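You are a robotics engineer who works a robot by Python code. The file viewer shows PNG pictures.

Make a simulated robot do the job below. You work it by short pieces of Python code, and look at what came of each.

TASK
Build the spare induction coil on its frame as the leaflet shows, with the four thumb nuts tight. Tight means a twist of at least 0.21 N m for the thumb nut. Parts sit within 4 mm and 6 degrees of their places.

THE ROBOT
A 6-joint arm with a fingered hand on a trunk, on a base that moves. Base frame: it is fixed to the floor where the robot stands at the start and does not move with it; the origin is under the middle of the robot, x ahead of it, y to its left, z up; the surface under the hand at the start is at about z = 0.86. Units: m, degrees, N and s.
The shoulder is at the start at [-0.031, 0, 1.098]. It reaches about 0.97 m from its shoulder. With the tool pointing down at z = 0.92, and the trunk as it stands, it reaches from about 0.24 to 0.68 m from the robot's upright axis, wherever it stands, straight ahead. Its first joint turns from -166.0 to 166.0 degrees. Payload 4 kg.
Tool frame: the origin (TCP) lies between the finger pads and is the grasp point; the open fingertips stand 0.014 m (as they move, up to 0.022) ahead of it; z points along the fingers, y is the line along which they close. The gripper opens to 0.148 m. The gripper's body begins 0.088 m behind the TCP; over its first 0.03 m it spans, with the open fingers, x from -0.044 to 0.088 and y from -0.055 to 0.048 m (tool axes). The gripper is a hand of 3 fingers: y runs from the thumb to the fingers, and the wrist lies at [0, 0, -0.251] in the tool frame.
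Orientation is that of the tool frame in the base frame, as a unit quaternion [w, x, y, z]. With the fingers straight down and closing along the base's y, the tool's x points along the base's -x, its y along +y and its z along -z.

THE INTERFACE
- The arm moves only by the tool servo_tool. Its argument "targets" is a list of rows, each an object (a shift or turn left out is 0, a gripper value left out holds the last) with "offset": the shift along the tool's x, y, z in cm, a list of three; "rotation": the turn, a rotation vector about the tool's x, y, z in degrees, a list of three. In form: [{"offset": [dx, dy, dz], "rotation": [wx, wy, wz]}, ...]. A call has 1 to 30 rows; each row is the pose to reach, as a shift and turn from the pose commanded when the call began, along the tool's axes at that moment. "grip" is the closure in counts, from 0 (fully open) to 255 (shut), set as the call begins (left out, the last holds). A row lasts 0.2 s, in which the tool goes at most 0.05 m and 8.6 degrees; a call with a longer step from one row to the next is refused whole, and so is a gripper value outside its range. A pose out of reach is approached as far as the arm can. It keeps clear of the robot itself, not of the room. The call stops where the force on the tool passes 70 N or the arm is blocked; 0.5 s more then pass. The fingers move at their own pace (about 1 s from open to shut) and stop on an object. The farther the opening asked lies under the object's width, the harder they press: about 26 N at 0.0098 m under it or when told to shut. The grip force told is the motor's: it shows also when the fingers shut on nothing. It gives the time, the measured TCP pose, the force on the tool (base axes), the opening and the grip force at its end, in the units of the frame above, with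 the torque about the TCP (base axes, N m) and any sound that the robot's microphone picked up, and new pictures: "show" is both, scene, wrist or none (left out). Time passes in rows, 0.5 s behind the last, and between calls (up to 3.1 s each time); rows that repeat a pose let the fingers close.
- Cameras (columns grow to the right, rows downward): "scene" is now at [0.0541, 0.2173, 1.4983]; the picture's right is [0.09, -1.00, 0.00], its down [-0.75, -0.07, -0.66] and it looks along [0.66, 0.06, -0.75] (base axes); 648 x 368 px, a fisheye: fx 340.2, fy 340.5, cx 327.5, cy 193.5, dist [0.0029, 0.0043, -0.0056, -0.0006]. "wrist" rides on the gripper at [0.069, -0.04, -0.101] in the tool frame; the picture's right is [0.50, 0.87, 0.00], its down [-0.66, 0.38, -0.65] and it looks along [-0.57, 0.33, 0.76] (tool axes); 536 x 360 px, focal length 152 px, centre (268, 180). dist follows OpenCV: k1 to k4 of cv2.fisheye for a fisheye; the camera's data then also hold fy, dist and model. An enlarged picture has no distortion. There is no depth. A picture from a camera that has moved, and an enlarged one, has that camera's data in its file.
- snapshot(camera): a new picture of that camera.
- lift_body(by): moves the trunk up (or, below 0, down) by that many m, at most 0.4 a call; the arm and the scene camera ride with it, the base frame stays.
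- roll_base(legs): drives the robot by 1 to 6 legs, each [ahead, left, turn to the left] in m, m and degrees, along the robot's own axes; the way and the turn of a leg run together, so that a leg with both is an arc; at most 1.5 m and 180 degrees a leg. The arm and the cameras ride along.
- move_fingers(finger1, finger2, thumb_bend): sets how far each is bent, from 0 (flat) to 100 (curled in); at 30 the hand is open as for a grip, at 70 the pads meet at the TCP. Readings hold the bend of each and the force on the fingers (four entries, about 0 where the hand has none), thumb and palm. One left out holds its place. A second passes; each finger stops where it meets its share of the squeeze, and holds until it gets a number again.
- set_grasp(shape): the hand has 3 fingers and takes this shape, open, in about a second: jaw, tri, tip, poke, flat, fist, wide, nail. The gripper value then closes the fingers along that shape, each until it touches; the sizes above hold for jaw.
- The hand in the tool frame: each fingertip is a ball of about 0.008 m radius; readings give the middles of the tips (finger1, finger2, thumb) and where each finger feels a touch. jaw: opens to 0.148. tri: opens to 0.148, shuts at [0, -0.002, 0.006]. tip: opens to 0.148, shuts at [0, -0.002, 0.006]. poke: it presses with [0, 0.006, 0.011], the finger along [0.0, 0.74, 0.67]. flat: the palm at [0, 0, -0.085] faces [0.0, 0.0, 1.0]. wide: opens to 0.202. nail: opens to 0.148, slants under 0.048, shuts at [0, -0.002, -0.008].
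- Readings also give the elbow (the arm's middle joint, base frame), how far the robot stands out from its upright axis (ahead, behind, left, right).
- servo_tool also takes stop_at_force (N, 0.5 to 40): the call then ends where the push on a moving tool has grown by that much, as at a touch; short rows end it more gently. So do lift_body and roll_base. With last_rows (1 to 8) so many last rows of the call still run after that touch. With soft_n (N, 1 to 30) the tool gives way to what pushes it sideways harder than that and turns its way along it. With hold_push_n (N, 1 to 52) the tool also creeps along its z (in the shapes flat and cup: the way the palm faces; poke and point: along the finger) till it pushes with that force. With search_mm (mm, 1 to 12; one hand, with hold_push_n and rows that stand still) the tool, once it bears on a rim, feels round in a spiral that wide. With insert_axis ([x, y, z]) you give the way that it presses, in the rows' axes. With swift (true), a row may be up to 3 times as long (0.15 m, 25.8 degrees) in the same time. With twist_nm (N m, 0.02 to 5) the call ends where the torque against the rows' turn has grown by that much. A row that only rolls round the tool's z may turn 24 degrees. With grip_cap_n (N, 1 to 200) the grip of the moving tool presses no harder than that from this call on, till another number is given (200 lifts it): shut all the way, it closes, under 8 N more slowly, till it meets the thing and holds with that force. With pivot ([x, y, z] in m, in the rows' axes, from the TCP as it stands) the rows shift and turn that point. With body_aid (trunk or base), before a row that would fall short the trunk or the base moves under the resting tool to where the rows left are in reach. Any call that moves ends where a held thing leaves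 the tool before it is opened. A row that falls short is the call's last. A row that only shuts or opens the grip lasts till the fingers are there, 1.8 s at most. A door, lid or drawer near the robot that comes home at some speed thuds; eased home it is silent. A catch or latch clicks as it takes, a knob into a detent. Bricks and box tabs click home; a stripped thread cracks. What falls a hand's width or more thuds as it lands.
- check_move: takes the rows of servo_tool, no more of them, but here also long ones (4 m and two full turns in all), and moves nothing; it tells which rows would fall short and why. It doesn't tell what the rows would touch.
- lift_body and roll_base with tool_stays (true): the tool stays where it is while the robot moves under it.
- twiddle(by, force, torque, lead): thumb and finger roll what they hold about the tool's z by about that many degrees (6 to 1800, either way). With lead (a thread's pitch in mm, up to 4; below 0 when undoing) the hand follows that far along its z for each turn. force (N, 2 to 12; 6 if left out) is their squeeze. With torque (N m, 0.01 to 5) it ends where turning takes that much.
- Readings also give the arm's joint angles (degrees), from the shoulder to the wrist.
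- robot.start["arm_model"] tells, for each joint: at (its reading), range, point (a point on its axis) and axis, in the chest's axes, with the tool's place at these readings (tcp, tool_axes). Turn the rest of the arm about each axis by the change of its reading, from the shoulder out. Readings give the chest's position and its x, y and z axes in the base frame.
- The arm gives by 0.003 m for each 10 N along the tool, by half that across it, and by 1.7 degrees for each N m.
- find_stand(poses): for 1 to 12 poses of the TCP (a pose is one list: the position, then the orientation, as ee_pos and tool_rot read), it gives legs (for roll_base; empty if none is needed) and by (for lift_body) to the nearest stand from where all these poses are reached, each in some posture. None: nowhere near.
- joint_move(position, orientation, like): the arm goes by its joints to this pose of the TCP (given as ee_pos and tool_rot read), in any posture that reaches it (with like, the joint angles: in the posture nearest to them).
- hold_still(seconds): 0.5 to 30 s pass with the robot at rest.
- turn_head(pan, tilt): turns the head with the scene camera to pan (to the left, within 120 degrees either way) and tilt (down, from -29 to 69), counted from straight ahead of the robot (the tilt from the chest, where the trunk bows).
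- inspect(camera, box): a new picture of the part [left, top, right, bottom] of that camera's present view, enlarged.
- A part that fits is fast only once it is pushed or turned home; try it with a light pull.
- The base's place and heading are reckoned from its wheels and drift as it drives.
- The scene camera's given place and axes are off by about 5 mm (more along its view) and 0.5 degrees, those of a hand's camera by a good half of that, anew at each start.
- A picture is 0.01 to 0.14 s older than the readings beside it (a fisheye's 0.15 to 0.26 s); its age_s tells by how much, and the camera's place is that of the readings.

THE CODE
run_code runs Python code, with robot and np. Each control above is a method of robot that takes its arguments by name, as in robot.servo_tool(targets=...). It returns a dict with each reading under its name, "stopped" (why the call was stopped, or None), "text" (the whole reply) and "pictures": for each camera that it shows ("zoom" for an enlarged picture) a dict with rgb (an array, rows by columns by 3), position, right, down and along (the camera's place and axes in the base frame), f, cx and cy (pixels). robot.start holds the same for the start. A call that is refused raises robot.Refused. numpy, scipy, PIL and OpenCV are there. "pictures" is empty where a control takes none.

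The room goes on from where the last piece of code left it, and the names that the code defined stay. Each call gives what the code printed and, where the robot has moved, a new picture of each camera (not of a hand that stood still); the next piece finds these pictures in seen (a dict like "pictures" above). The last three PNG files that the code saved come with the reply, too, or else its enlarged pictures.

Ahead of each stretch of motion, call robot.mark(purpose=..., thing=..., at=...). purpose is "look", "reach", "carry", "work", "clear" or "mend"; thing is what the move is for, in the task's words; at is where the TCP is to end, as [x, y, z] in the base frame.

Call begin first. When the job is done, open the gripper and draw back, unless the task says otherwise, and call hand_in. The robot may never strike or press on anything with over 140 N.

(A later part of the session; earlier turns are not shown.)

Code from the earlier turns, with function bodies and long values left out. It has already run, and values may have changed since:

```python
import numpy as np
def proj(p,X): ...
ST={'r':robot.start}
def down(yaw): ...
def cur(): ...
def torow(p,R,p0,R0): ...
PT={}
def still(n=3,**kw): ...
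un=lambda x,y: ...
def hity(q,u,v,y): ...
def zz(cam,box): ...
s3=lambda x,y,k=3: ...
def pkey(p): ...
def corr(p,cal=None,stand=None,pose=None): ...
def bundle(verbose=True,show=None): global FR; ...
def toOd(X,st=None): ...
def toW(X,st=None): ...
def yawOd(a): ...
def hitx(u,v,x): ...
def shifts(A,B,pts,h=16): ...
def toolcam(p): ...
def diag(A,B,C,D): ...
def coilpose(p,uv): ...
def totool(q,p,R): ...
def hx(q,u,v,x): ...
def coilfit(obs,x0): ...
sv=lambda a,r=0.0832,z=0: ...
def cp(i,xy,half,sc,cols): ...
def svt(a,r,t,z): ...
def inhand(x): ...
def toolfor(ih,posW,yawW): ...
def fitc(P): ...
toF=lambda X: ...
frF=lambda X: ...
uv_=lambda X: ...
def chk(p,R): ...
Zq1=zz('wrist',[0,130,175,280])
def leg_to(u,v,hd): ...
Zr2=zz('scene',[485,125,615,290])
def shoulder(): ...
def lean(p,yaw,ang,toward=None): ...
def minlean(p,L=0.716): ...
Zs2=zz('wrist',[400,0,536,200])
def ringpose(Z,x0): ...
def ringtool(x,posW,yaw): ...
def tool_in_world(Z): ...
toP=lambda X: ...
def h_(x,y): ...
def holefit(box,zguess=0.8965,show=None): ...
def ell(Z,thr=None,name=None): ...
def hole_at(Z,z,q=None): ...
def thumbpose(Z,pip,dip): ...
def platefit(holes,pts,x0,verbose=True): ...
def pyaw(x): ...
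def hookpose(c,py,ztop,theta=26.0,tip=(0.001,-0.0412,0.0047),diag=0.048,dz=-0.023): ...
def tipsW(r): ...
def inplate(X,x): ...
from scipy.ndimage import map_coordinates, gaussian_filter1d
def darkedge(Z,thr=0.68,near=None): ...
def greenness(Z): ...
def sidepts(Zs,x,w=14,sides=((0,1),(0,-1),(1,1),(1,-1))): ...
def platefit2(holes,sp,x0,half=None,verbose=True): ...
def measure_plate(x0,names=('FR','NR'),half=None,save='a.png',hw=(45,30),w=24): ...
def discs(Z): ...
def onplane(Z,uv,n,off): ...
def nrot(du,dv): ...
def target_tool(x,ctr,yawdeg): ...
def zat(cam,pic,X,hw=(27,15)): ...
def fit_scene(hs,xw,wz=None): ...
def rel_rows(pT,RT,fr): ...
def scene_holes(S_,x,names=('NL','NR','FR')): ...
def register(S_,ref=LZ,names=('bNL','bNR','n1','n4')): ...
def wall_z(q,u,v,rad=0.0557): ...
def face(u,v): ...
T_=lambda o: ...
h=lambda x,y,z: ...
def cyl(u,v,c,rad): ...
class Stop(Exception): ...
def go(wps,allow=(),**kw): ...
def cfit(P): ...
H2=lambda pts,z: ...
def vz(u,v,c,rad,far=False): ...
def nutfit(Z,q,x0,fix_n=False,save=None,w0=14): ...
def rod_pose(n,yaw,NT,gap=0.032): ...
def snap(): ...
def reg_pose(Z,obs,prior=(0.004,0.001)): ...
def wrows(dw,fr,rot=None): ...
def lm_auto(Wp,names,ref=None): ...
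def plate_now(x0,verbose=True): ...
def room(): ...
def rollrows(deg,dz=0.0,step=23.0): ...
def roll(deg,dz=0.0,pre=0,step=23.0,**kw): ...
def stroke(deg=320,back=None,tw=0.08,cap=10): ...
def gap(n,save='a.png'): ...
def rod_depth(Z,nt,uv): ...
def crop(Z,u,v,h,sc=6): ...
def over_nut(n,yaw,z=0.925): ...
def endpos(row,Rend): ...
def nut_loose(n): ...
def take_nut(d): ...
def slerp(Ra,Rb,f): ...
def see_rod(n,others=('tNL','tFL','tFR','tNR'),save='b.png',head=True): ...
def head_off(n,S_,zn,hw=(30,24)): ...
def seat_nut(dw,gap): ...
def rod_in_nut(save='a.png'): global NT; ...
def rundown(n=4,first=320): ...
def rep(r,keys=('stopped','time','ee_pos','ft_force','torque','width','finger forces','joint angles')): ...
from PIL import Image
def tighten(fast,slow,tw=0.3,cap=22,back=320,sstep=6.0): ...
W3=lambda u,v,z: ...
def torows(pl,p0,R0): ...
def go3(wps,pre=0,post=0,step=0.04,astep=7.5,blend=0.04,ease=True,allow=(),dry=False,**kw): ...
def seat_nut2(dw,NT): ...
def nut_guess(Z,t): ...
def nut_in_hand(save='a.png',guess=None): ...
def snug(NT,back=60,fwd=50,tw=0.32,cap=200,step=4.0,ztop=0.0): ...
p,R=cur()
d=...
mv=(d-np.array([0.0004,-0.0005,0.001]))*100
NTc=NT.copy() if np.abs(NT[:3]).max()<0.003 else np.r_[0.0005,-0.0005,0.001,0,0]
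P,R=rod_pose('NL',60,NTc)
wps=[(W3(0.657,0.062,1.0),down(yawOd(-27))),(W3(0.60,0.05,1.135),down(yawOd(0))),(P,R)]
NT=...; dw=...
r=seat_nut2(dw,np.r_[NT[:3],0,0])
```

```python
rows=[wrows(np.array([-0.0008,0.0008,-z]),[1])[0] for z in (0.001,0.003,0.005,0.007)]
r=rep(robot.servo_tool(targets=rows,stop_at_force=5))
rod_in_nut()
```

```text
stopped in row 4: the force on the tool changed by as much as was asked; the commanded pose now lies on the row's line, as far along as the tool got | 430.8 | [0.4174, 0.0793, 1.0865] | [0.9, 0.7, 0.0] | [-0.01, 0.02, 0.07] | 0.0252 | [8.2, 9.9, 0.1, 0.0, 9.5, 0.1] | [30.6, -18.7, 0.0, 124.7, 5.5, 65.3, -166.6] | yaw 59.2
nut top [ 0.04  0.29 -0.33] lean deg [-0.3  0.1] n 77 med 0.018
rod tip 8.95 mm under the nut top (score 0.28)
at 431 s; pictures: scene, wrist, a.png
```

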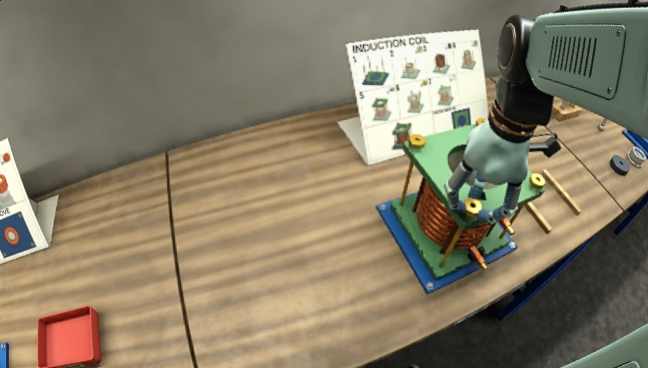

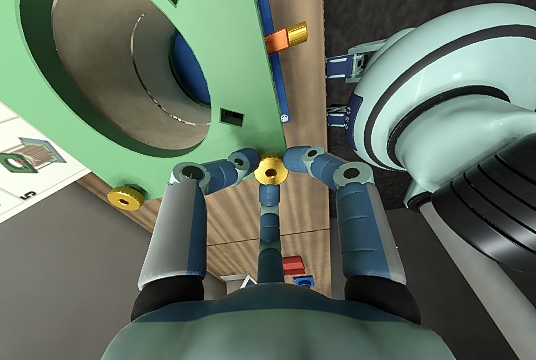

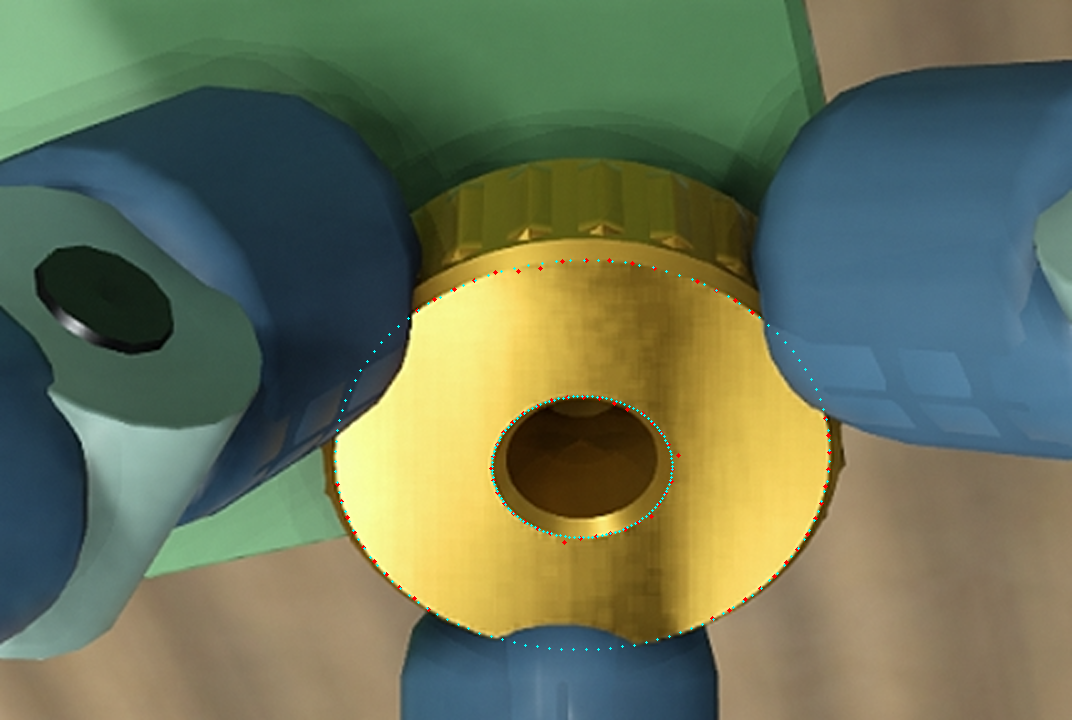

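```python
p,R=cur()
robot.mark(purpose='work',thing='thumb nut',at=[float(p[0]),float(p[1]),1.0806])
r=rundown(4,first=326)
NT=nut_in_hand();rod_in_nut()
```

```text
None | 434.1 | [0.4157, 0.0796, 1.0847] | [2.2, 0.4, 0.5] | [0.03, -0.02, 0.04] | 0.0262 | [7.9, 10.1, 0.0, 0.0, 9.5, 0.0] | [30.6, -18.7, 0.0, 124.9, 5.6, 65.1, 159.1] | yaw 93.6
None | 438.4 | [0.4163, 0.0781, 1.0842] | [-0.2, 0.5, 0.5] | [-0.02, -0.04, -0.01] | 0.038 | [0.0, 0.1, 0.0, 0.0, 0.0, 0.1] | [30.9, -18.5, 0.0, 124.7, 5.7, 65.4, -161.4] | yaw 53.7
None | 439.5 | [0.4163, 0.0779, 1.0841] | [0.0, -1.5, 1.1] | [0.01, -0.02, -0.01] | 0.0231 | [4.1, 5.0, 0.1, 0.0, 5.4, 0.0] | [30.9, -18.5, 0.0, 124.7, 5.7, 65.4, -161.2] | yaw 53.5 | mean force: [-0.05, -0.22, 0.26]
None | 442.9 | [0.416, 0.0795, 1.0822] | [2.9, -0.3, 0.2] | [0.01, 0.01, 0.02] | 0.0227 | [8.6, 11.5, 0.1, 0.0, 10.0, 0.0] | [30.8, -18.6, 0.0, 125.0, 5.7, 64.9, 159.0] | yaw 93.3
None | 447.2 | [0.4154, 0.0795, 1.0823] | [-0.4, -0.1, 1.1] | [0.01, 0.0, 0.02] | 0.037 | [0.1, 0.1, 0.1, 0.0, 0.0, 0.0] | [30.9, -18.5, 0.0, 124.9, 5.9, 65.2, -161.5] | yaw 53.6
None | 448.3 | [0.4162, 0.0784, 1.0825] | [-0.8, -0.5, 0.6] | [-0.01, 0.03, -0.03] | 0.0238 | [7.8, 8.5, 0.1, 0.0, 8.9, 0.0] | [30.9, -18.4, 0.0, 125.0, 5.9, 65.1, -161.3] | yaw 53.4 | mean force: [0.15, -0.13, 0.0]
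None | 451.9 | [0.4161, 0.0784, 1.0815] | [3.3, -0.6, -0.1] | [0.05, -0.02, 0.0] | 0.0225 | [8.5, 10.5, 0.0, 0.0, 10.8, 0.1] | [31.0, -18.4, 0.0, 125.1, 5.9, 64.8, 158.8] | yaw 93.4
None | 456.2 | [0.4161, 0.079, 1.0821] | [0.4, -1.0, 0.0] | [0.02, -0.02, -0.02] | 0.0388 | [0.0, 0.0, 0.0, 0.0, 0.1, 0.0] | [30.8, -18.3, 0.0, 124.9, 5.7, 65.0, -161.1] | yaw 53.5
None | 457.3 | [0.4163, 0.079, 1.0821] | [1.2, -0.5, -0.4] | [0.03, -0.01, 0.0] | 0.0234 | [4.2, 5.4, 0.0, 0.0, 6.0, 0.1] | [30.8, -18.4, 0.0, 124.9, 5.7, 65.0, -161.0] | yaw 53.4 | mean force: [0.32, -0.27, 0.34]
None | 460.8 | [0.416, 0.0789, 1.0804] | [0.6, -0.1, 0.8] | [0.0, -0.02, 0.01] | 0.0245 | [8.1, 10.1, 0.1, 0.0, 9.7, 0.1] | [31.0, -18.4, 0.0, 125.3, 6.1, 64.4, 158.7] | yaw 93.3
nut top [-1.03 -0.03 -0.79] lean deg [-0.4  0.2] n 77 med 0.013
nut top [-1.04 -0.03 -0.78] lean deg [-0.4  0.2] n 77 med 0.013
rod tip 4.45 mm under the nut top (score 0.75)
at 461 s; pictures: scene, wrist, a.png
```

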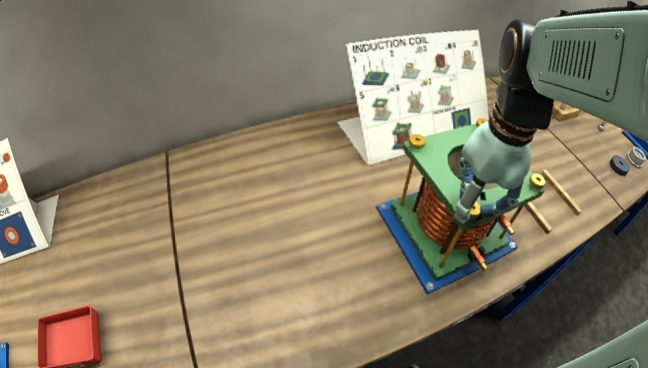

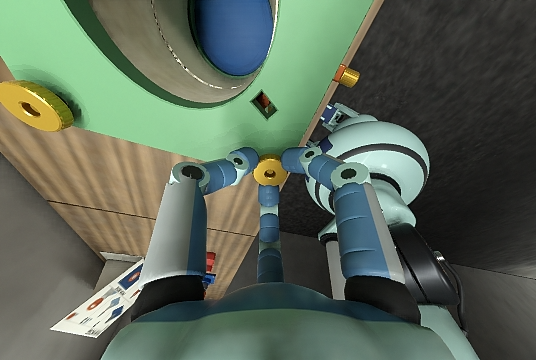

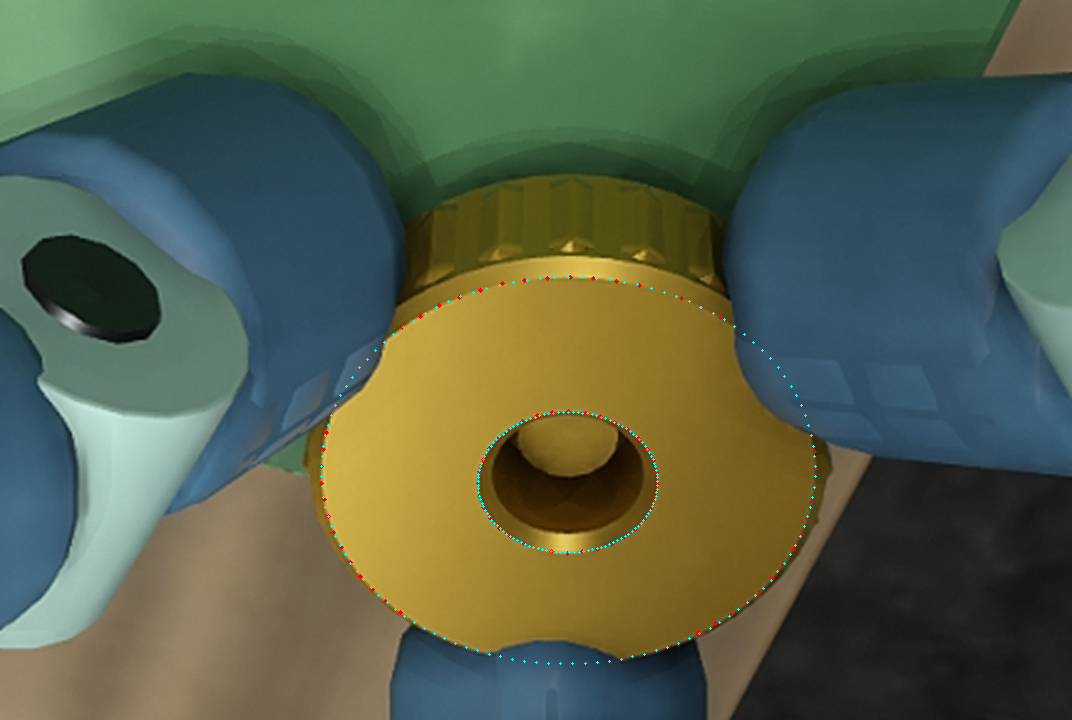

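```python
r=tighten(255,76,tw=0.29,cap=24,back=324,sstep=5.0)
NT=nut_in_hand();rod_in_nut()
```

```text
None | 465.1 | [0.4162, 0.0781, 1.0809] | [0.0, 0.8, 0.1] | [-0.03, 0.02, 0.0] | 0.0374 | [0.0, 0.0, 0.0, 0.0, 0.1, 0.0] | [30.8, -18.4, 0.0, 125.2, 5.9, 64.7, -165.5] | yaw 57.7
None | 466.2 | [0.4166, 0.0784, 1.0806] | [2.3, 1.1, -0.5] | [0.0, -0.03, 0.02] | 0.0241 | [12.3, 13.1, 0.0, 0.0, 13.5, 0.0] | [30.8, -18.4, 0.0, 125.3, 5.9, 64.6, -165.2] | yaw 57.5 | mean force: [0.66, 0.1, 0.34]
stopped in row 16: the torque grew by the amount asked; the commanded pose is now the measured one | 470.4 | [0.4143, 0.0815, 1.0784] | [-2.5, 2.8, 0.2] | [-0.02, -0.01, 0.29] | 0.0232 | [24.0, 19.6, 0.0, 0.0, 23.6, 0.1] | [30.4, -18.5, 0.0, 125.5, 5.8, 64.5, 105.2] | yaw 147.4
nut top [ 2.05  0.19 -1.24] lean deg [-0.5 -0. ] n 49 med 0.019
nut top [ 2.03  0.21 -1.2 ] lean deg [-0.5 -0. ] n 48 med 0.02
rod tip 3.70 mm under the nut top (score 0.80)
at 470 s; pictures: scene, wrist, a.png
```

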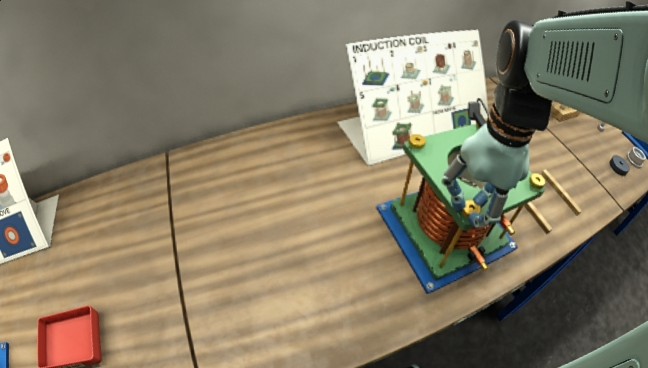

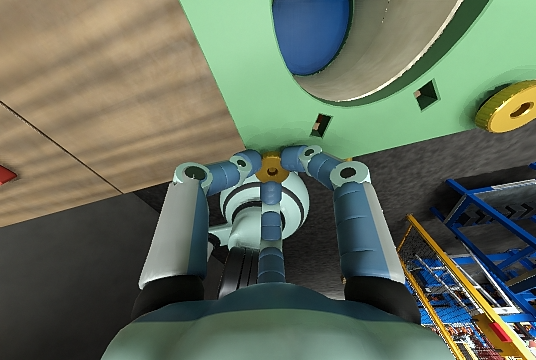

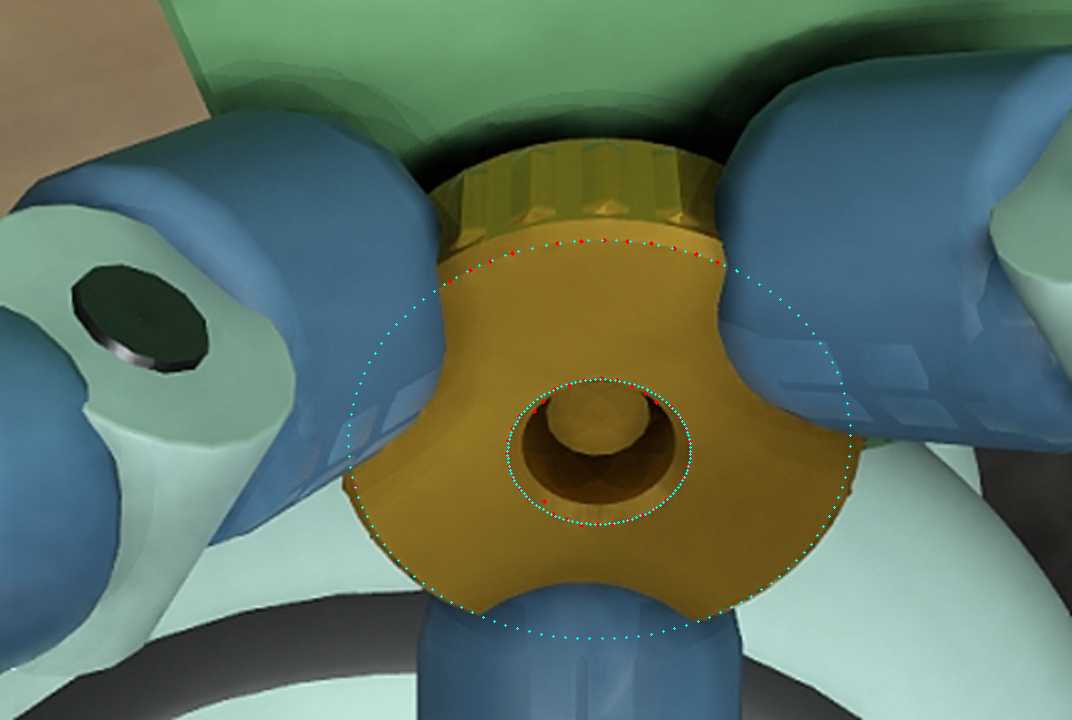

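```python
for k in ('NR','NL','FR','FL'): PT['k'+k]=PT['t'+k]+[0,0,0.0036]
p,R=cur()
robot.mark(purpose='clear',thing='thumb nut',at=[float(p[0]),float(p[1]),float(p[2]+0.03)])
r=rep(robot.servo_tool(targets=[{'offset':[0,0,0]},{'offset':[0,0,0]},{'offset':[0,0,-1.2]},{'offset':[0,0,-2.8]}],grip=178))
if not r['stopped']:
    Pn,Rn=over_nut('kNR',200,1.106)
    wps=[(Pn,Rn)]
    if go3(wps,post=1,dry=True):
        robot.mark(purpose='reach',thing='thumb nut',at=[float(x) for x in Pn[:2]]+[1.080])
        go3(wps,post=1)
        d=nut_loose('kNR')
```

```text
None | 472.3 | [0.4164, 0.0799, 1.1057] | [0.2, -0.1, 0.8] | [0.01, -0.04, 0.0] | 0.0446 | [0.0, 0.0, 0.0, 0.1, 0.0, 0.0] | [31.1, -19.7, 0.0, 122.1, 5.7, 69.2, 105.1] | yaw 147.2
no trim False [ 0.001  -0.0012 -0.0015]
trim [0. 0. 0.] rows 9
would fall short: row 1, 2, 3, 4, 5, 6, 7, 8, 9 (row 1: the arm would meet the robot's body; short by 0.004 m and 1.0 degrees; another posture of the arm reaches the last pose; with body_aid the robot looks for a place from which the rows are in reach)
fingertips at the last pose, as now bent (base frame): [[0.487, -0.084, 1.101], [0.438, -0.101, 1.101], [0.447, -0.05, 1.101]]
at 472 s; pictures: scene, wrist
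```

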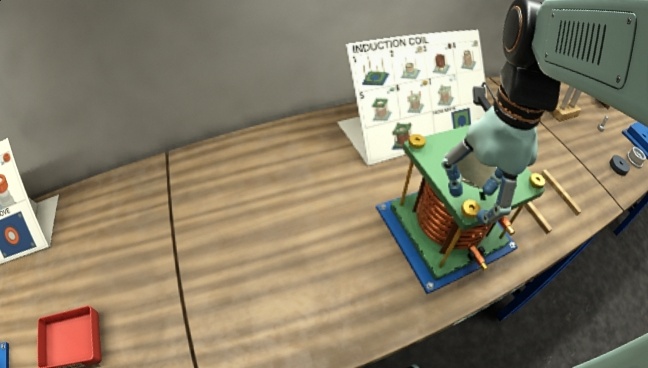

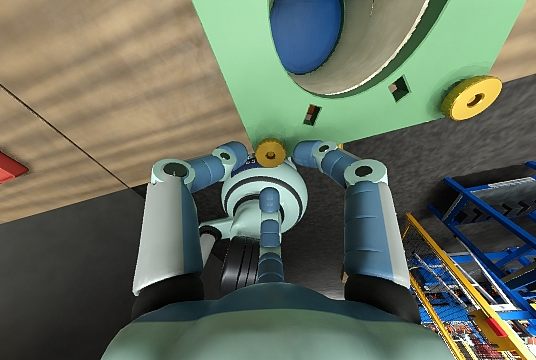

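```python
for du,z in ((0.02,1.108),(0.04,1.108),(0.06,1.108)):
    wps=[(W3(0.42+du,-0.07,z),down(yawOd(165))),(Pn,Rn)]
    print(du);ok=go3(wps,post=1,dry=True)
p,R=cur();print(robot.check_move(targets=[torow(Pn,Rn,p,R)])['text'])
```

```text
0.02
no trim False [ 0.001  -0.0012 -0.0015]
trim [0. 0. 0.] rows 9
would fall short: row 2, 3, 4, 5, 6, 7, 8, 9 (row 2: the arm would meet the robot's body; short by 0.007 m and 3.0 degrees; another posture of the arm reaches the last pose; with body_aid the robot looks for a place from which the rows are in reach)
fingertips at the last pose, as now bent (base frame): [[0.487, -0.084, 1.101], [0.438, -0.101, 1.101], [0.447, -0.05, 1.101]]
0.04
no trim False [ 0.001  -0.0012 -0.0015]
trim [0. 0. 0.] rows 9
every row is in reach
fingertips at the last pose, as now bent (base frame): [[0.487, -0.084, 1.101], [0.438, -0.101, 1.101], [0.447, -0.05, 1.101]]
0.06
no trim False [ 0.001  -0.0012 -0.0015]
trim [0. 0. 0.] rows 9
every row is in reach
fingertips at the last pose, as now bent (base frame): [[0.487, -0.084, 1.101], [0.438, -0.101, 1.101], [0.447, -0.05, 1.101]]
would fall short: row 1 (row 1: the arm would meet the robot's body; short by 0.157 m and 50.0 degrees; another posture of the arm reaches the last pose; with body_aid the robot looks for a place from which the rows are in reach)
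fingertips at the last pose, as now bent (base frame): [[0.487, -0.084, 1.101], [0.438, -0.101, 1.101], [0.447, -0.05, 1.101]]
at 472 s; pictures: scene, wrist
```

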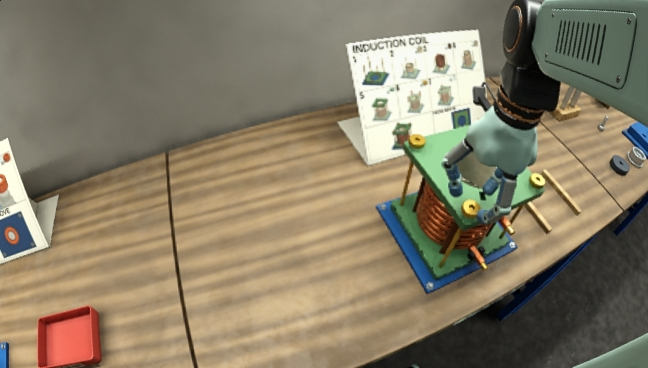

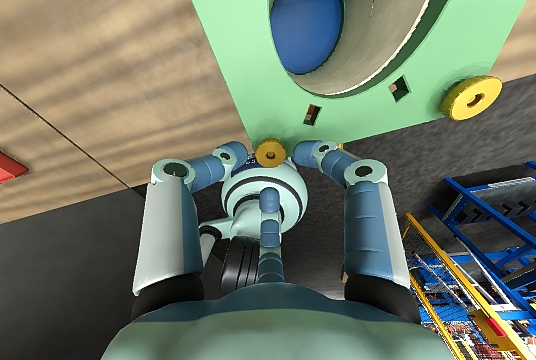

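```python
wps=[(W3(0.47,-0.07,1.108),down(yawOd(165))),(Pn,Rn)]
robot.mark(purpose='reach',thing='thumb nut',at=[float(x) for x in Pn[:2]]+[1.080])
go3(wps,post=1)
d=nut_loose('kNR')
```

```text
no trim False [ 0.001  -0.0012 -0.0015]
trim [0. 0. 0.] rows 9
None | 474.6 | [0.4572, -0.0782, 1.1084] | [0.8, -0.5, 0.4] | [0.03, -0.01, 0.03] | 0.0446 | [0.0, 0.0, 0.0, 0.0, 0.0, 0.0] | [53.5, -2.0, 0.0, 105.9, 8.4, 70.6, 29.6] | yaw -160.4
nut top [ 460.74  -76.48 1081.39] lean deg [-0.  0.] n 101 med 0.016
in tool [ 0.1 -0.9 26.4]
at 475 s; pictures: scene, wrist, a.png
```

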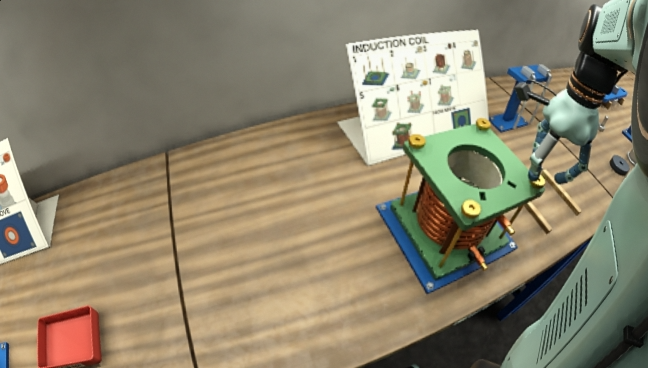

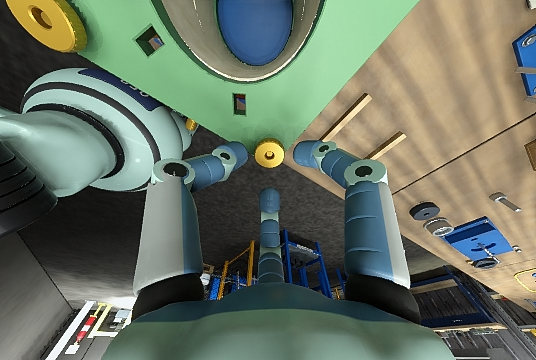

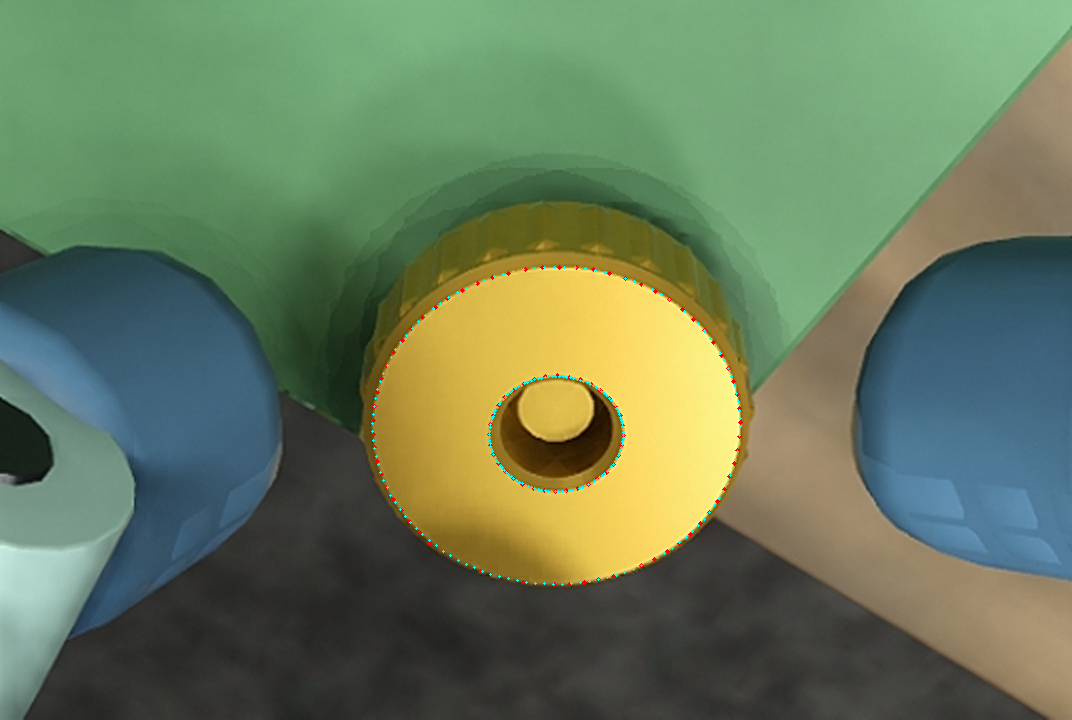

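```python
mv=(d-np.array([0.0,-0.0002,-0.0005]))*100
r=rep(robot.servo_tool(targets=[{'offset':[float(mv[0]*a),float(mv[1]*a),float(mv[2]*b)]} for a,b in [(0.7,0.45),(1,0.85),(1,1)]]))
if r['stopped']: raise Stop(r['stopped'])
NT=nut_in_hand(save=None)
assert np.abs(NT[:3]).max()<0.002
p,R=cur();robot.mark(purpose='work',thing='thumb nut',at=[float(x) for x in p])
r=still(2,grip=255,grip_cap_n=24)
if r['stopped']: raise Stop(r['stopped'])
r=rep(robot.servo_tool(targets=[{'rotation':[0,0,float(a)]} for a in np.arange(5,130.1,5)],twist_nm=0.29))
print(r['fingertips'])
NT=nut_in_hand();rod_in_nut()
```

```text
None | 475.5 | [0.4577, -0.078, 1.0823] | [0.7, -0.3, -0.1] | [-0.01, -0.03, 0.0] | 0.0446 | [0.0, 0.0, 0.0, 0.0, 0.0, 0.1] | [52.8, -1.2, 0.0, 109.2, 8.5, 66.3, 29.7] | yaw -160.4
nut top [-0.03  0.13  0.47] lean deg [-0.3 -0.2] n 99 med 0.011
None | 477.1 | [0.4575, -0.0779, 1.082] | [-0.8, 0.2, -0.2] | [-0.05, -0.02, 0.05] | 0.025 | [16.6, 14.2, 0.0, 0.1, 14.7, 0.0] | [52.8, -1.2, 0.0, 109.3, 8.5, 66.2, 29.7] | yaw -160.4 | mean force: [0.09, -0.04, 0.01]
stopped in row 18: the torque grew by the amount asked; the commanded pose is now the measured one | 482.5 | [0.4583, -0.0762, 1.0802] | [1.7, 1.2, -0.7] | [-0.05, 0.0, 0.27] | 0.0255 | [27.0, 19.7, 0.0, 0.1, 23.1, 0.1] | [52.4, -1.3, 0.0, 109.5, 8.2, 65.9, 114.8] | yaw 115.2
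[[0.0181, 0.0092, 0.0056], [-0.0158, 0.0097, 0.005], [0.0001, -0.0182, 0.0049]]
nut top [ 1.23  0.61 -0.21] lean deg [-0.1 -0.4] n 59 med 0.014
nut top [ 1.24  0.6  -0.22] lean deg [-0.  -0.4] n 60 med 0.014
rod tip 3.65 mm under the nut top (score 0.41)
at 482 s; pictures: scene, wrist, a.png
```

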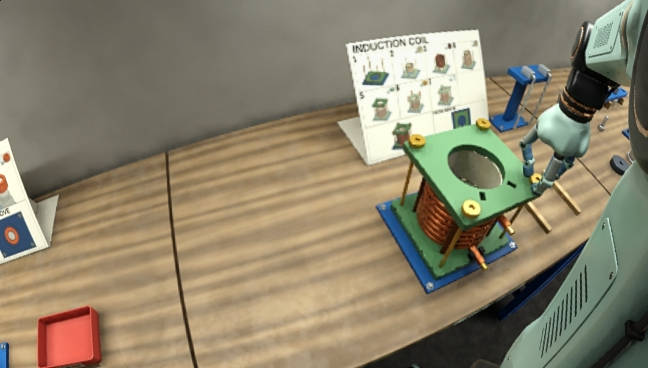

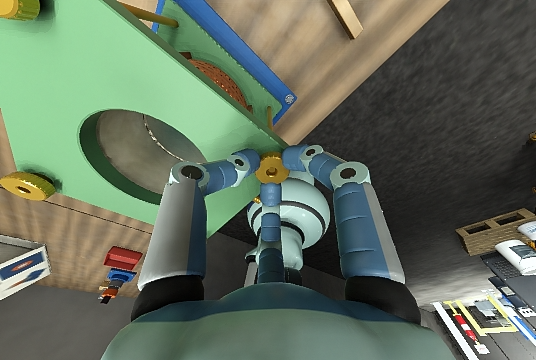

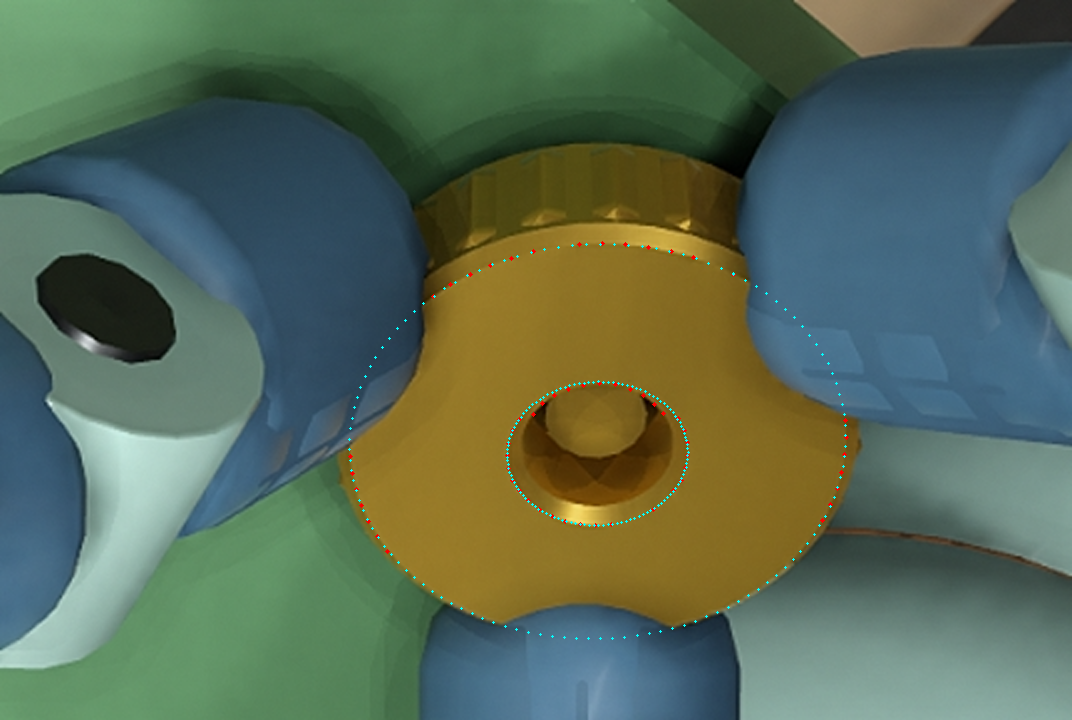

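```python
p,R=cur()
robot.mark(purpose='clear',thing='thumb nut',at=[float(p[0]),float(p[1]),float(p[2]+0.03)])
r=rep(robot.servo_tool(targets=[{'offset':[0,0,0]},{'offset':[0,0,0]},{'offset':[0,0,-1.2]},{'offset':[0,0,-2.8]}],grip=178))
if r['stopped']: raise Stop(r['stopped'])
ZNR=zz('wrist',[240,135,300,175]);Image.fromarray(np.array(ZNR['rgb'])).save('b.png')
Pn,Rn=over_nut('kFR',140,1.107)
wps=[(Pn,Rn)]
if go3(wps,post=1,dry=True):
    robot.mark(purpose='reach',thing='thumb nut',at=[float(x) for x in Pn[:2]]+[1.080])
    go3(wps,post=1)
    d=nut_loose('kFR')
```

```text
None | 484.3 | [0.4592, -0.0765, 1.1081] | [0.2, 0.7, 0.0] | [-0.02, -0.02, 0.0] | 0.0452 | [0.0, 0.0, 0.0, 0.1, 0.0, 0.1] | [53.0, -2.3, 0.0, 106.0, 8.0, 70.4, 115.3] | yaw 114.7
trim [ 1.7  1.  -0.1] rows 7
every row is in reach
fingertips at the last pose, as now bent (base frame): [[0.626, -0.064, 1.101], [0.587, -0.03, 1.102], [0.636, -0.013, 1.101]]
trim [ 1.7  1.  -0.1] rows 7
None | 485.9 | [0.6159, -0.0353, 1.1067] | [0.3, 0.4, -0.3] | [-0.03, 0.0, 0.0] | 0.0451 | [0.0, 0.1, 0.0, 0.0, 0.1, 0.0] | [37.8, 15.3, 0.0, 79.8, 6.3, 77.2, 107.1] | yaw 139.1
nut top [ 618.03  -30.27 1081.53] lean deg [-0. -0.] n 84 med 0.019
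in tool [ 0.5  0.3 26.5]
at 486 s; pictures: scene, wrist, b.png, a.png
```

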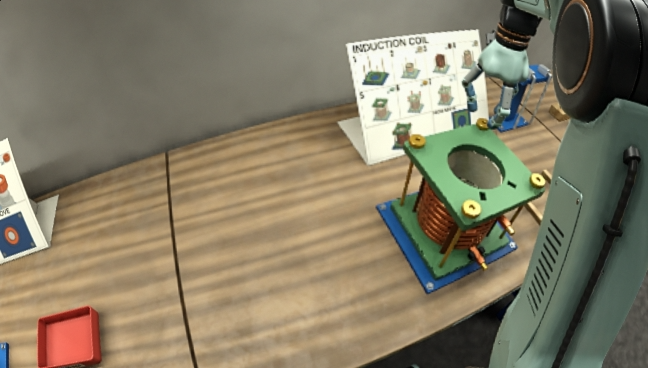

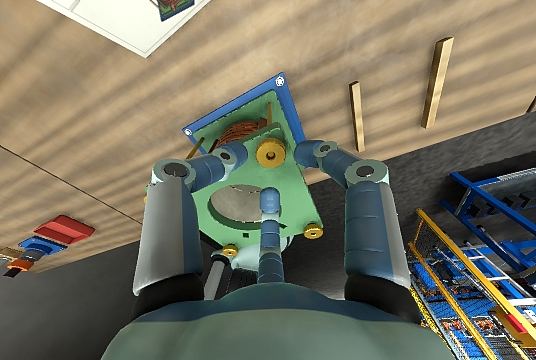

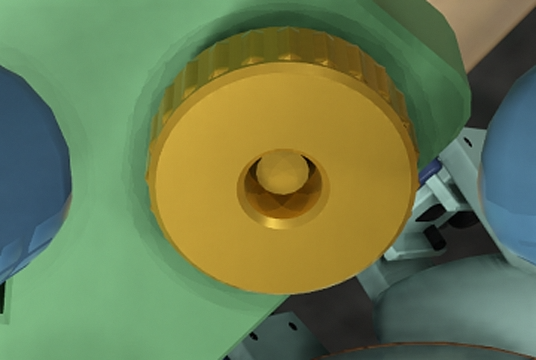

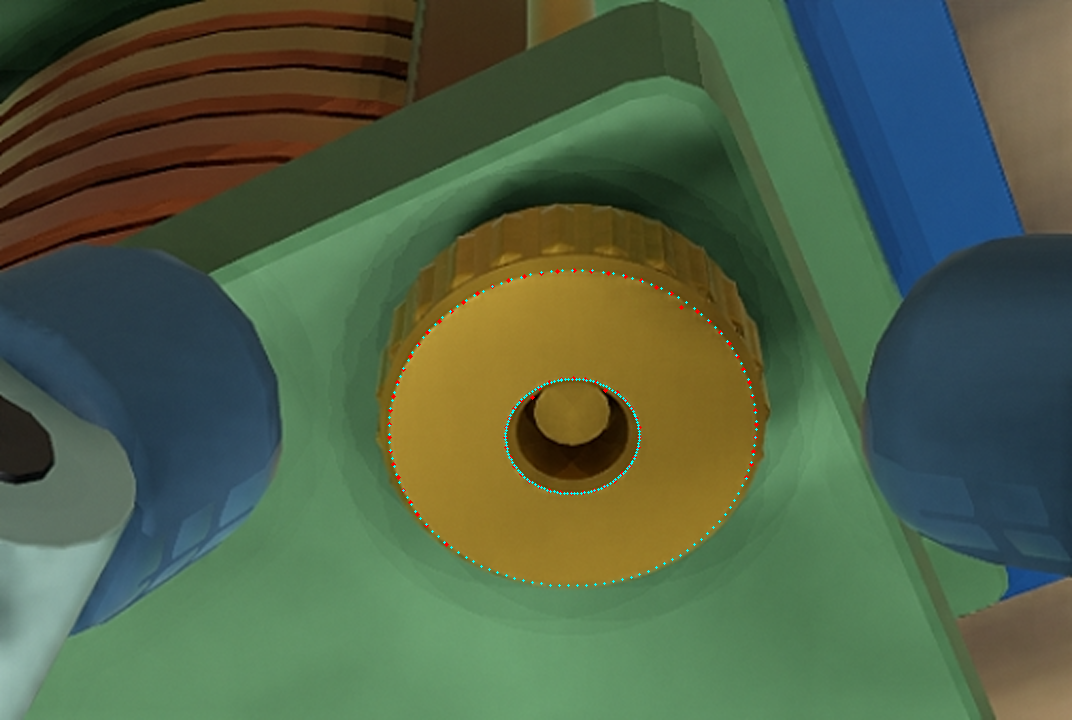

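```python
def ribs():
    NT=nut_in_hand(save=None);Z=zz('wrist',[232,142,304,190]);t=toolcam(Z);a=np.array(Z['rgb'],np.float32)
    e=t['position'][:2]-NT[:2];a0=np.degrees(np.arctan2(e[1],e[0]));ang=np.arange(-70,10,0.1)
    im=[]
    for z in np.arange(0.0,0.009,0.0000262):
        uv=proj(t,np.c_[NT[0]+0.015*np.cos(np.radians(ang)),NT[1]+0.015*np.sin(np.radians(ang)),np.full(len(ang),NT[2]+z)])
        im.append(np.stack([map_coordinates(a[:,:,c],[uv[:,1],uv[:,0]],order=1) for c in range(3)],-1))
    return np.clip(np.array(im)*1.4,0,255).astype(np.uint8),ST['r']['joint angles'][6]
def test_nut(d,tw=0.27,amax=60):
    mv=(d-np.array([0.0,-0.0002,-0.001]))*100
    r=rep(robot.servo_tool(targets=[{'offset':[float(mv[0]*a),float(mv[1]*a),float(mv[2]*b)]} for a,b in [(0.7,0.45),(1,0.85),(1,1)]]))
    if r['stopped']: raise Stop(r['stopped'])
    NT=nut_in_hand(save=None)
    assert np.abs(NT[:3]).max()<0.0022
    p,R=cur();robot.mark(purpose='work',thing='thumb nut',at=[float(x) for x in p])
    r=still(2,grip=255,grip_cap_n=24)
    if r['stopped']: raise Stop(r['stopped'])
    i0,j0=ribs()
    r=rep(robot.servo_tool(targets=[{'rotation':[0,0,float(a)]} for a in np.arange(3,amax+.1,3)],twist_nm=tw))
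    i1,j1=ribs();print('hand turned',j1-j0)
    Image.fromarray(np.vstack([i0,i1])).save('a.png')
test_nut(d)
```

```text
None | 487.0 | [0.6168, -0.0359, 1.0798] | [0.4, -0.2, 0.4] | [0.02, 0.04, 0.02] | 0.0451 | [0.0, 0.0, 0.0, 0.1, 0.0, 0.1] | [37.7, 16.0, 0.0, 83.5, 6.5, 72.9, 106.9] | yaw 139.1
nut top [-0.15 -0.56 -0.83] lean deg [-0.4 -0.1] n 86 med 0.01
None | 488.5 | [0.6173, -0.036, 1.0794] | [2.4, 0.8, 1.8] | [0.0, -0.03, 0.0] | 0.0237 | [14.2, 15.8, 0.1, 0.0, 15.8, 0.0] | [37.7, 16.0, 0.0, 83.5, 6.5, 72.8, 106.9] | yaw 139.1 | mean force: [0.5, 0.17, 0.31]
nut top [-0.49 -0.33 -1.54] lean deg [-0.3 -0.1] n 68 med 0.013
stopped in row 7: the torque grew by the amount asked; the commanded pose is now the measured one | 490.9 | [0.6159, -0.0365, 1.0777] | [2.7, -0.5, -0.3] | [-0.01, -0.03, 0.27] | 0.024 | [23.2, 25.3, 0.1, 0.0, 22.7, 0.1] | [37.6, 16.1, 0.0, 83.4, 6.4, 72.9, 124.0] | yaw 121.9
nut top [-0.82 -0.13 -2.07] lean deg [-0.2  0.1] n 65 med 0.011
hand turned 17.099999999999994
at 491 s; pictures: scene, wrist, a.png
```

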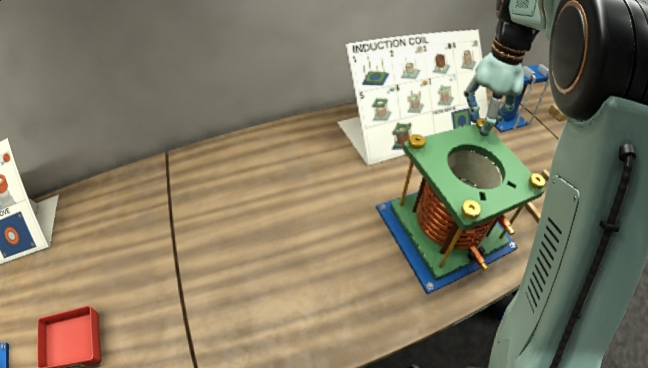

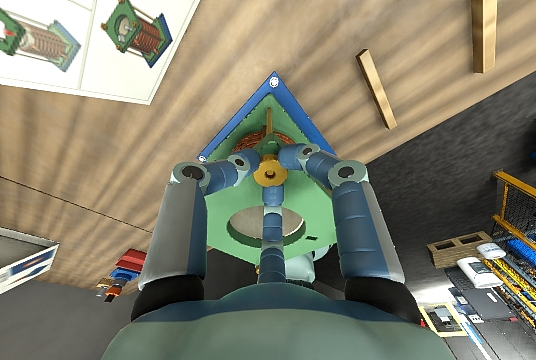

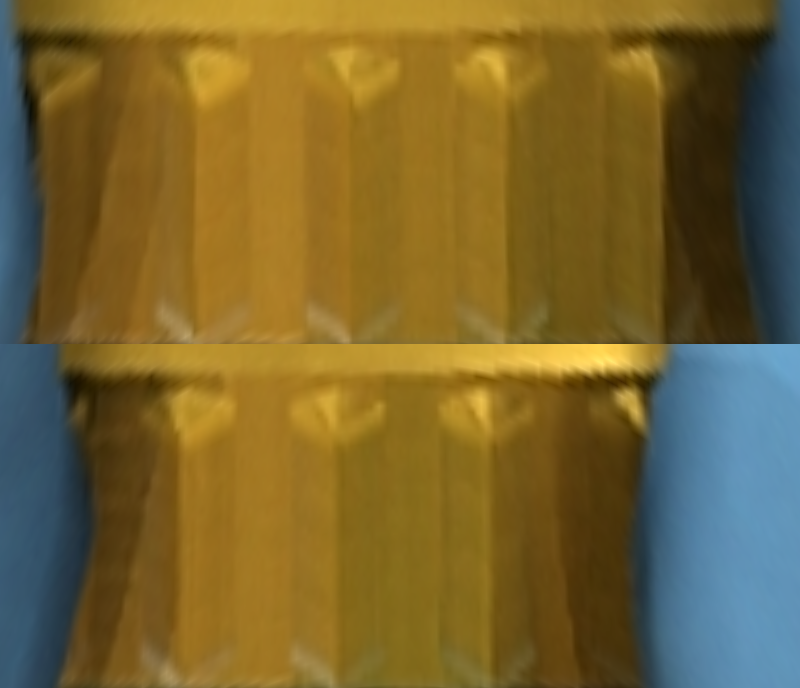

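```python
i0,j0=ribs()
r=rep(robot.servo_tool(targets=[{'rotation':[0,0,3.0]},{'rotation':[0,0,6.0]},{'rotation':[0,0,6.0]}]))
i1,j1=ribs();print('hand turned',j1-j0)
Image.fromarray(np.vstack([i0,i1])).save('a.png')
```

```text
nut top [-0.82 -0.12 -2.06] lean deg [-0.2  0.1] n 65 med 0.012
None | 491.9 | [0.616, -0.0368, 1.0778] | [3.6, -0.4, -0.1] | [0.03, 0.0, 0.43] | 0.024 | [24.8, 27.4, 0.0, 0.1, 22.7, 0.1] | [37.7, 16.1, 0.0, 83.5, 6.5, 72.8, 129.4] | yaw 116.6
nut top [-1.03 -0.16 -1.98] lean deg [-0.2  0. ] n 66 med 0.011
hand turned 5.400000000000006
at 492 s; pictures: scene, wrist, a.png
```

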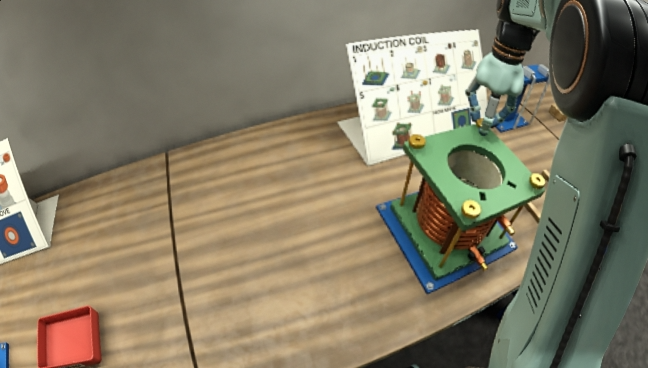

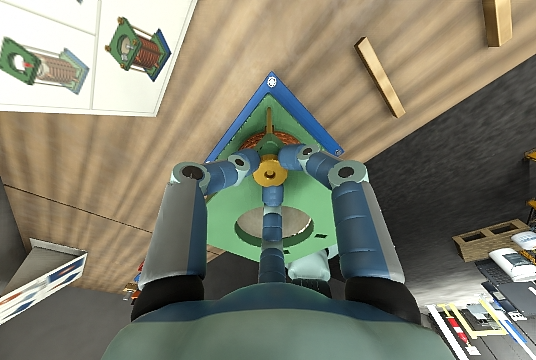

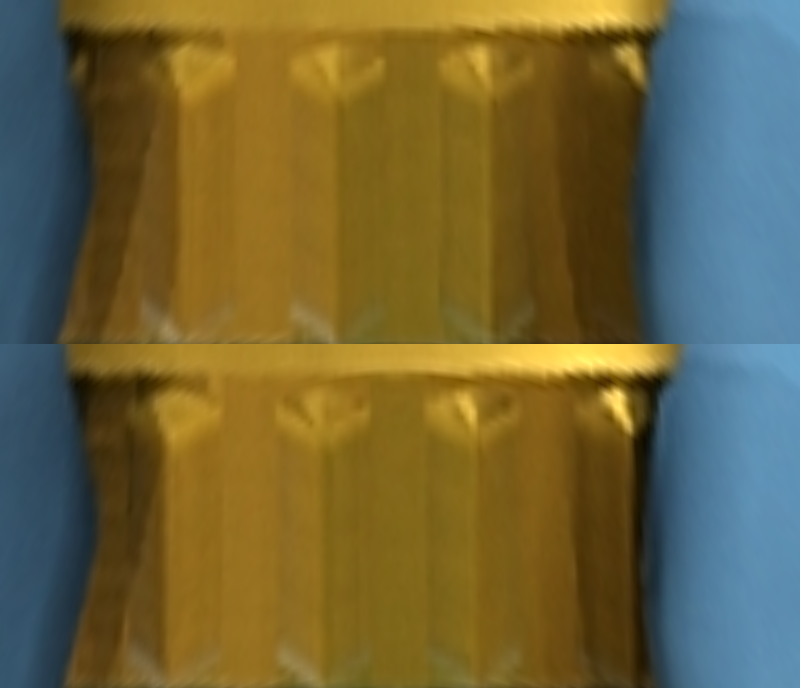

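```python
p,R=cur()
robot.mark(purpose='clear',thing='thumb nut',at=[float(p[0]),float(p[1]),float(p[2]+0.03)])
r=rep(robot.servo_tool(targets=[{'offset':[0,0,0]},{'offset':[0,0,0]}],grip=178))
i2,j2=ribs();print(j2-j1)
Image.fromarray(np.vstack([i1,i2])).save('a.png')
```

```text
None | 493.4 | [0.6166, -0.0367, 1.08] | [0.1, -0.7, 0.5] | [-0.01, 0.01, -0.03] | 0.046 | [0.1, 0.0, 0.0, 0.0, 0.1, 0.0] | [37.7, 16.0, 0.0, 83.5, 6.5, 72.9, 130.2] | yaw 115.7 | mean force: [1.13, -0.14, -0.84]
nut top [-0.41 -0.94 -1.24] lean deg [-0.3 -0.1] n 92 med 0.011
0.799999999999983
at 493 s; pictures: scene, wrist, a.png
```

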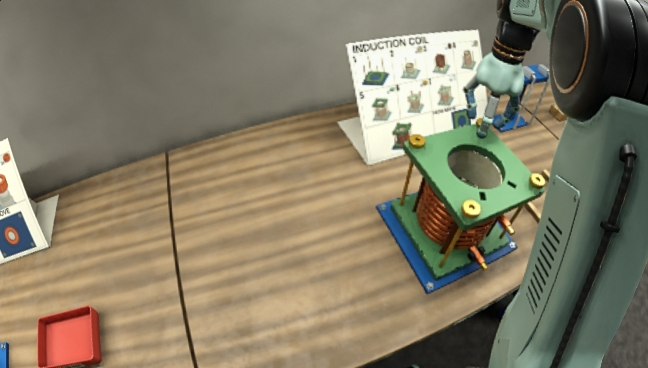

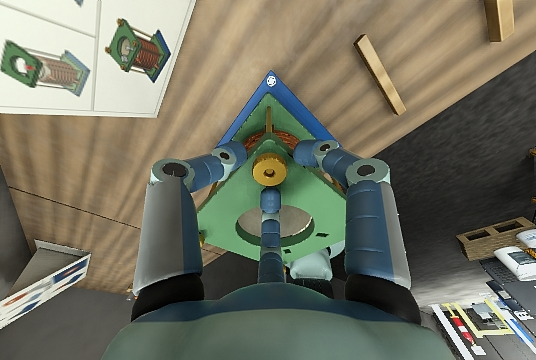

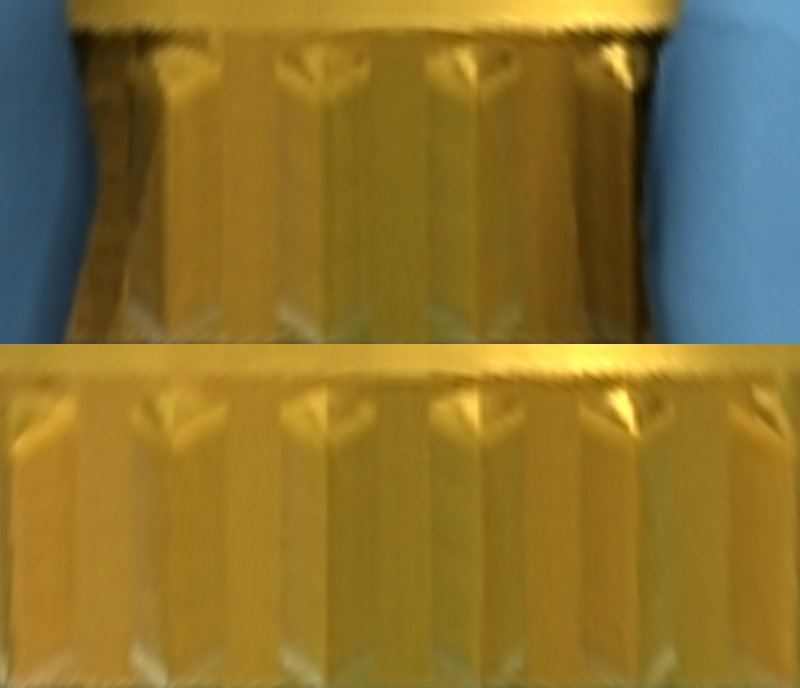

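```python
for n in ['Zq1','Zs2','Zs3','Zr2','Zr5']:
    Z=globals()[n];print(n,np.array(Z['rgb']).shape,np.round(corr(Z)['position'],3),round(Z['f']))
Image.fromarray(np.array(Zq1['rgb'])).save('a.png');Image.fromarray(np.array(Zs2['rgb'])).save('b.png');Image.fromarray(np.array(Zr2['rgb'])).save('c.png')
```

```text
Zq1 (360, 536, 3) [ 0.446 -0.008  1.288] 364
Zs2 (360, 536, 3) [ 0.961 -0.387  1.24 ] 273
Zs3 (648, 648, 3) [ 0.244 -0.127  1.469] 1556
Zr2 (648, 648, 3) [ 0.244 -0.127  1.469] 967
Zr5 (360, 536, 3) [ 0.653 -0.347  1.288] 304
at 493 s; pictures: a.png, b.png, c.png
```

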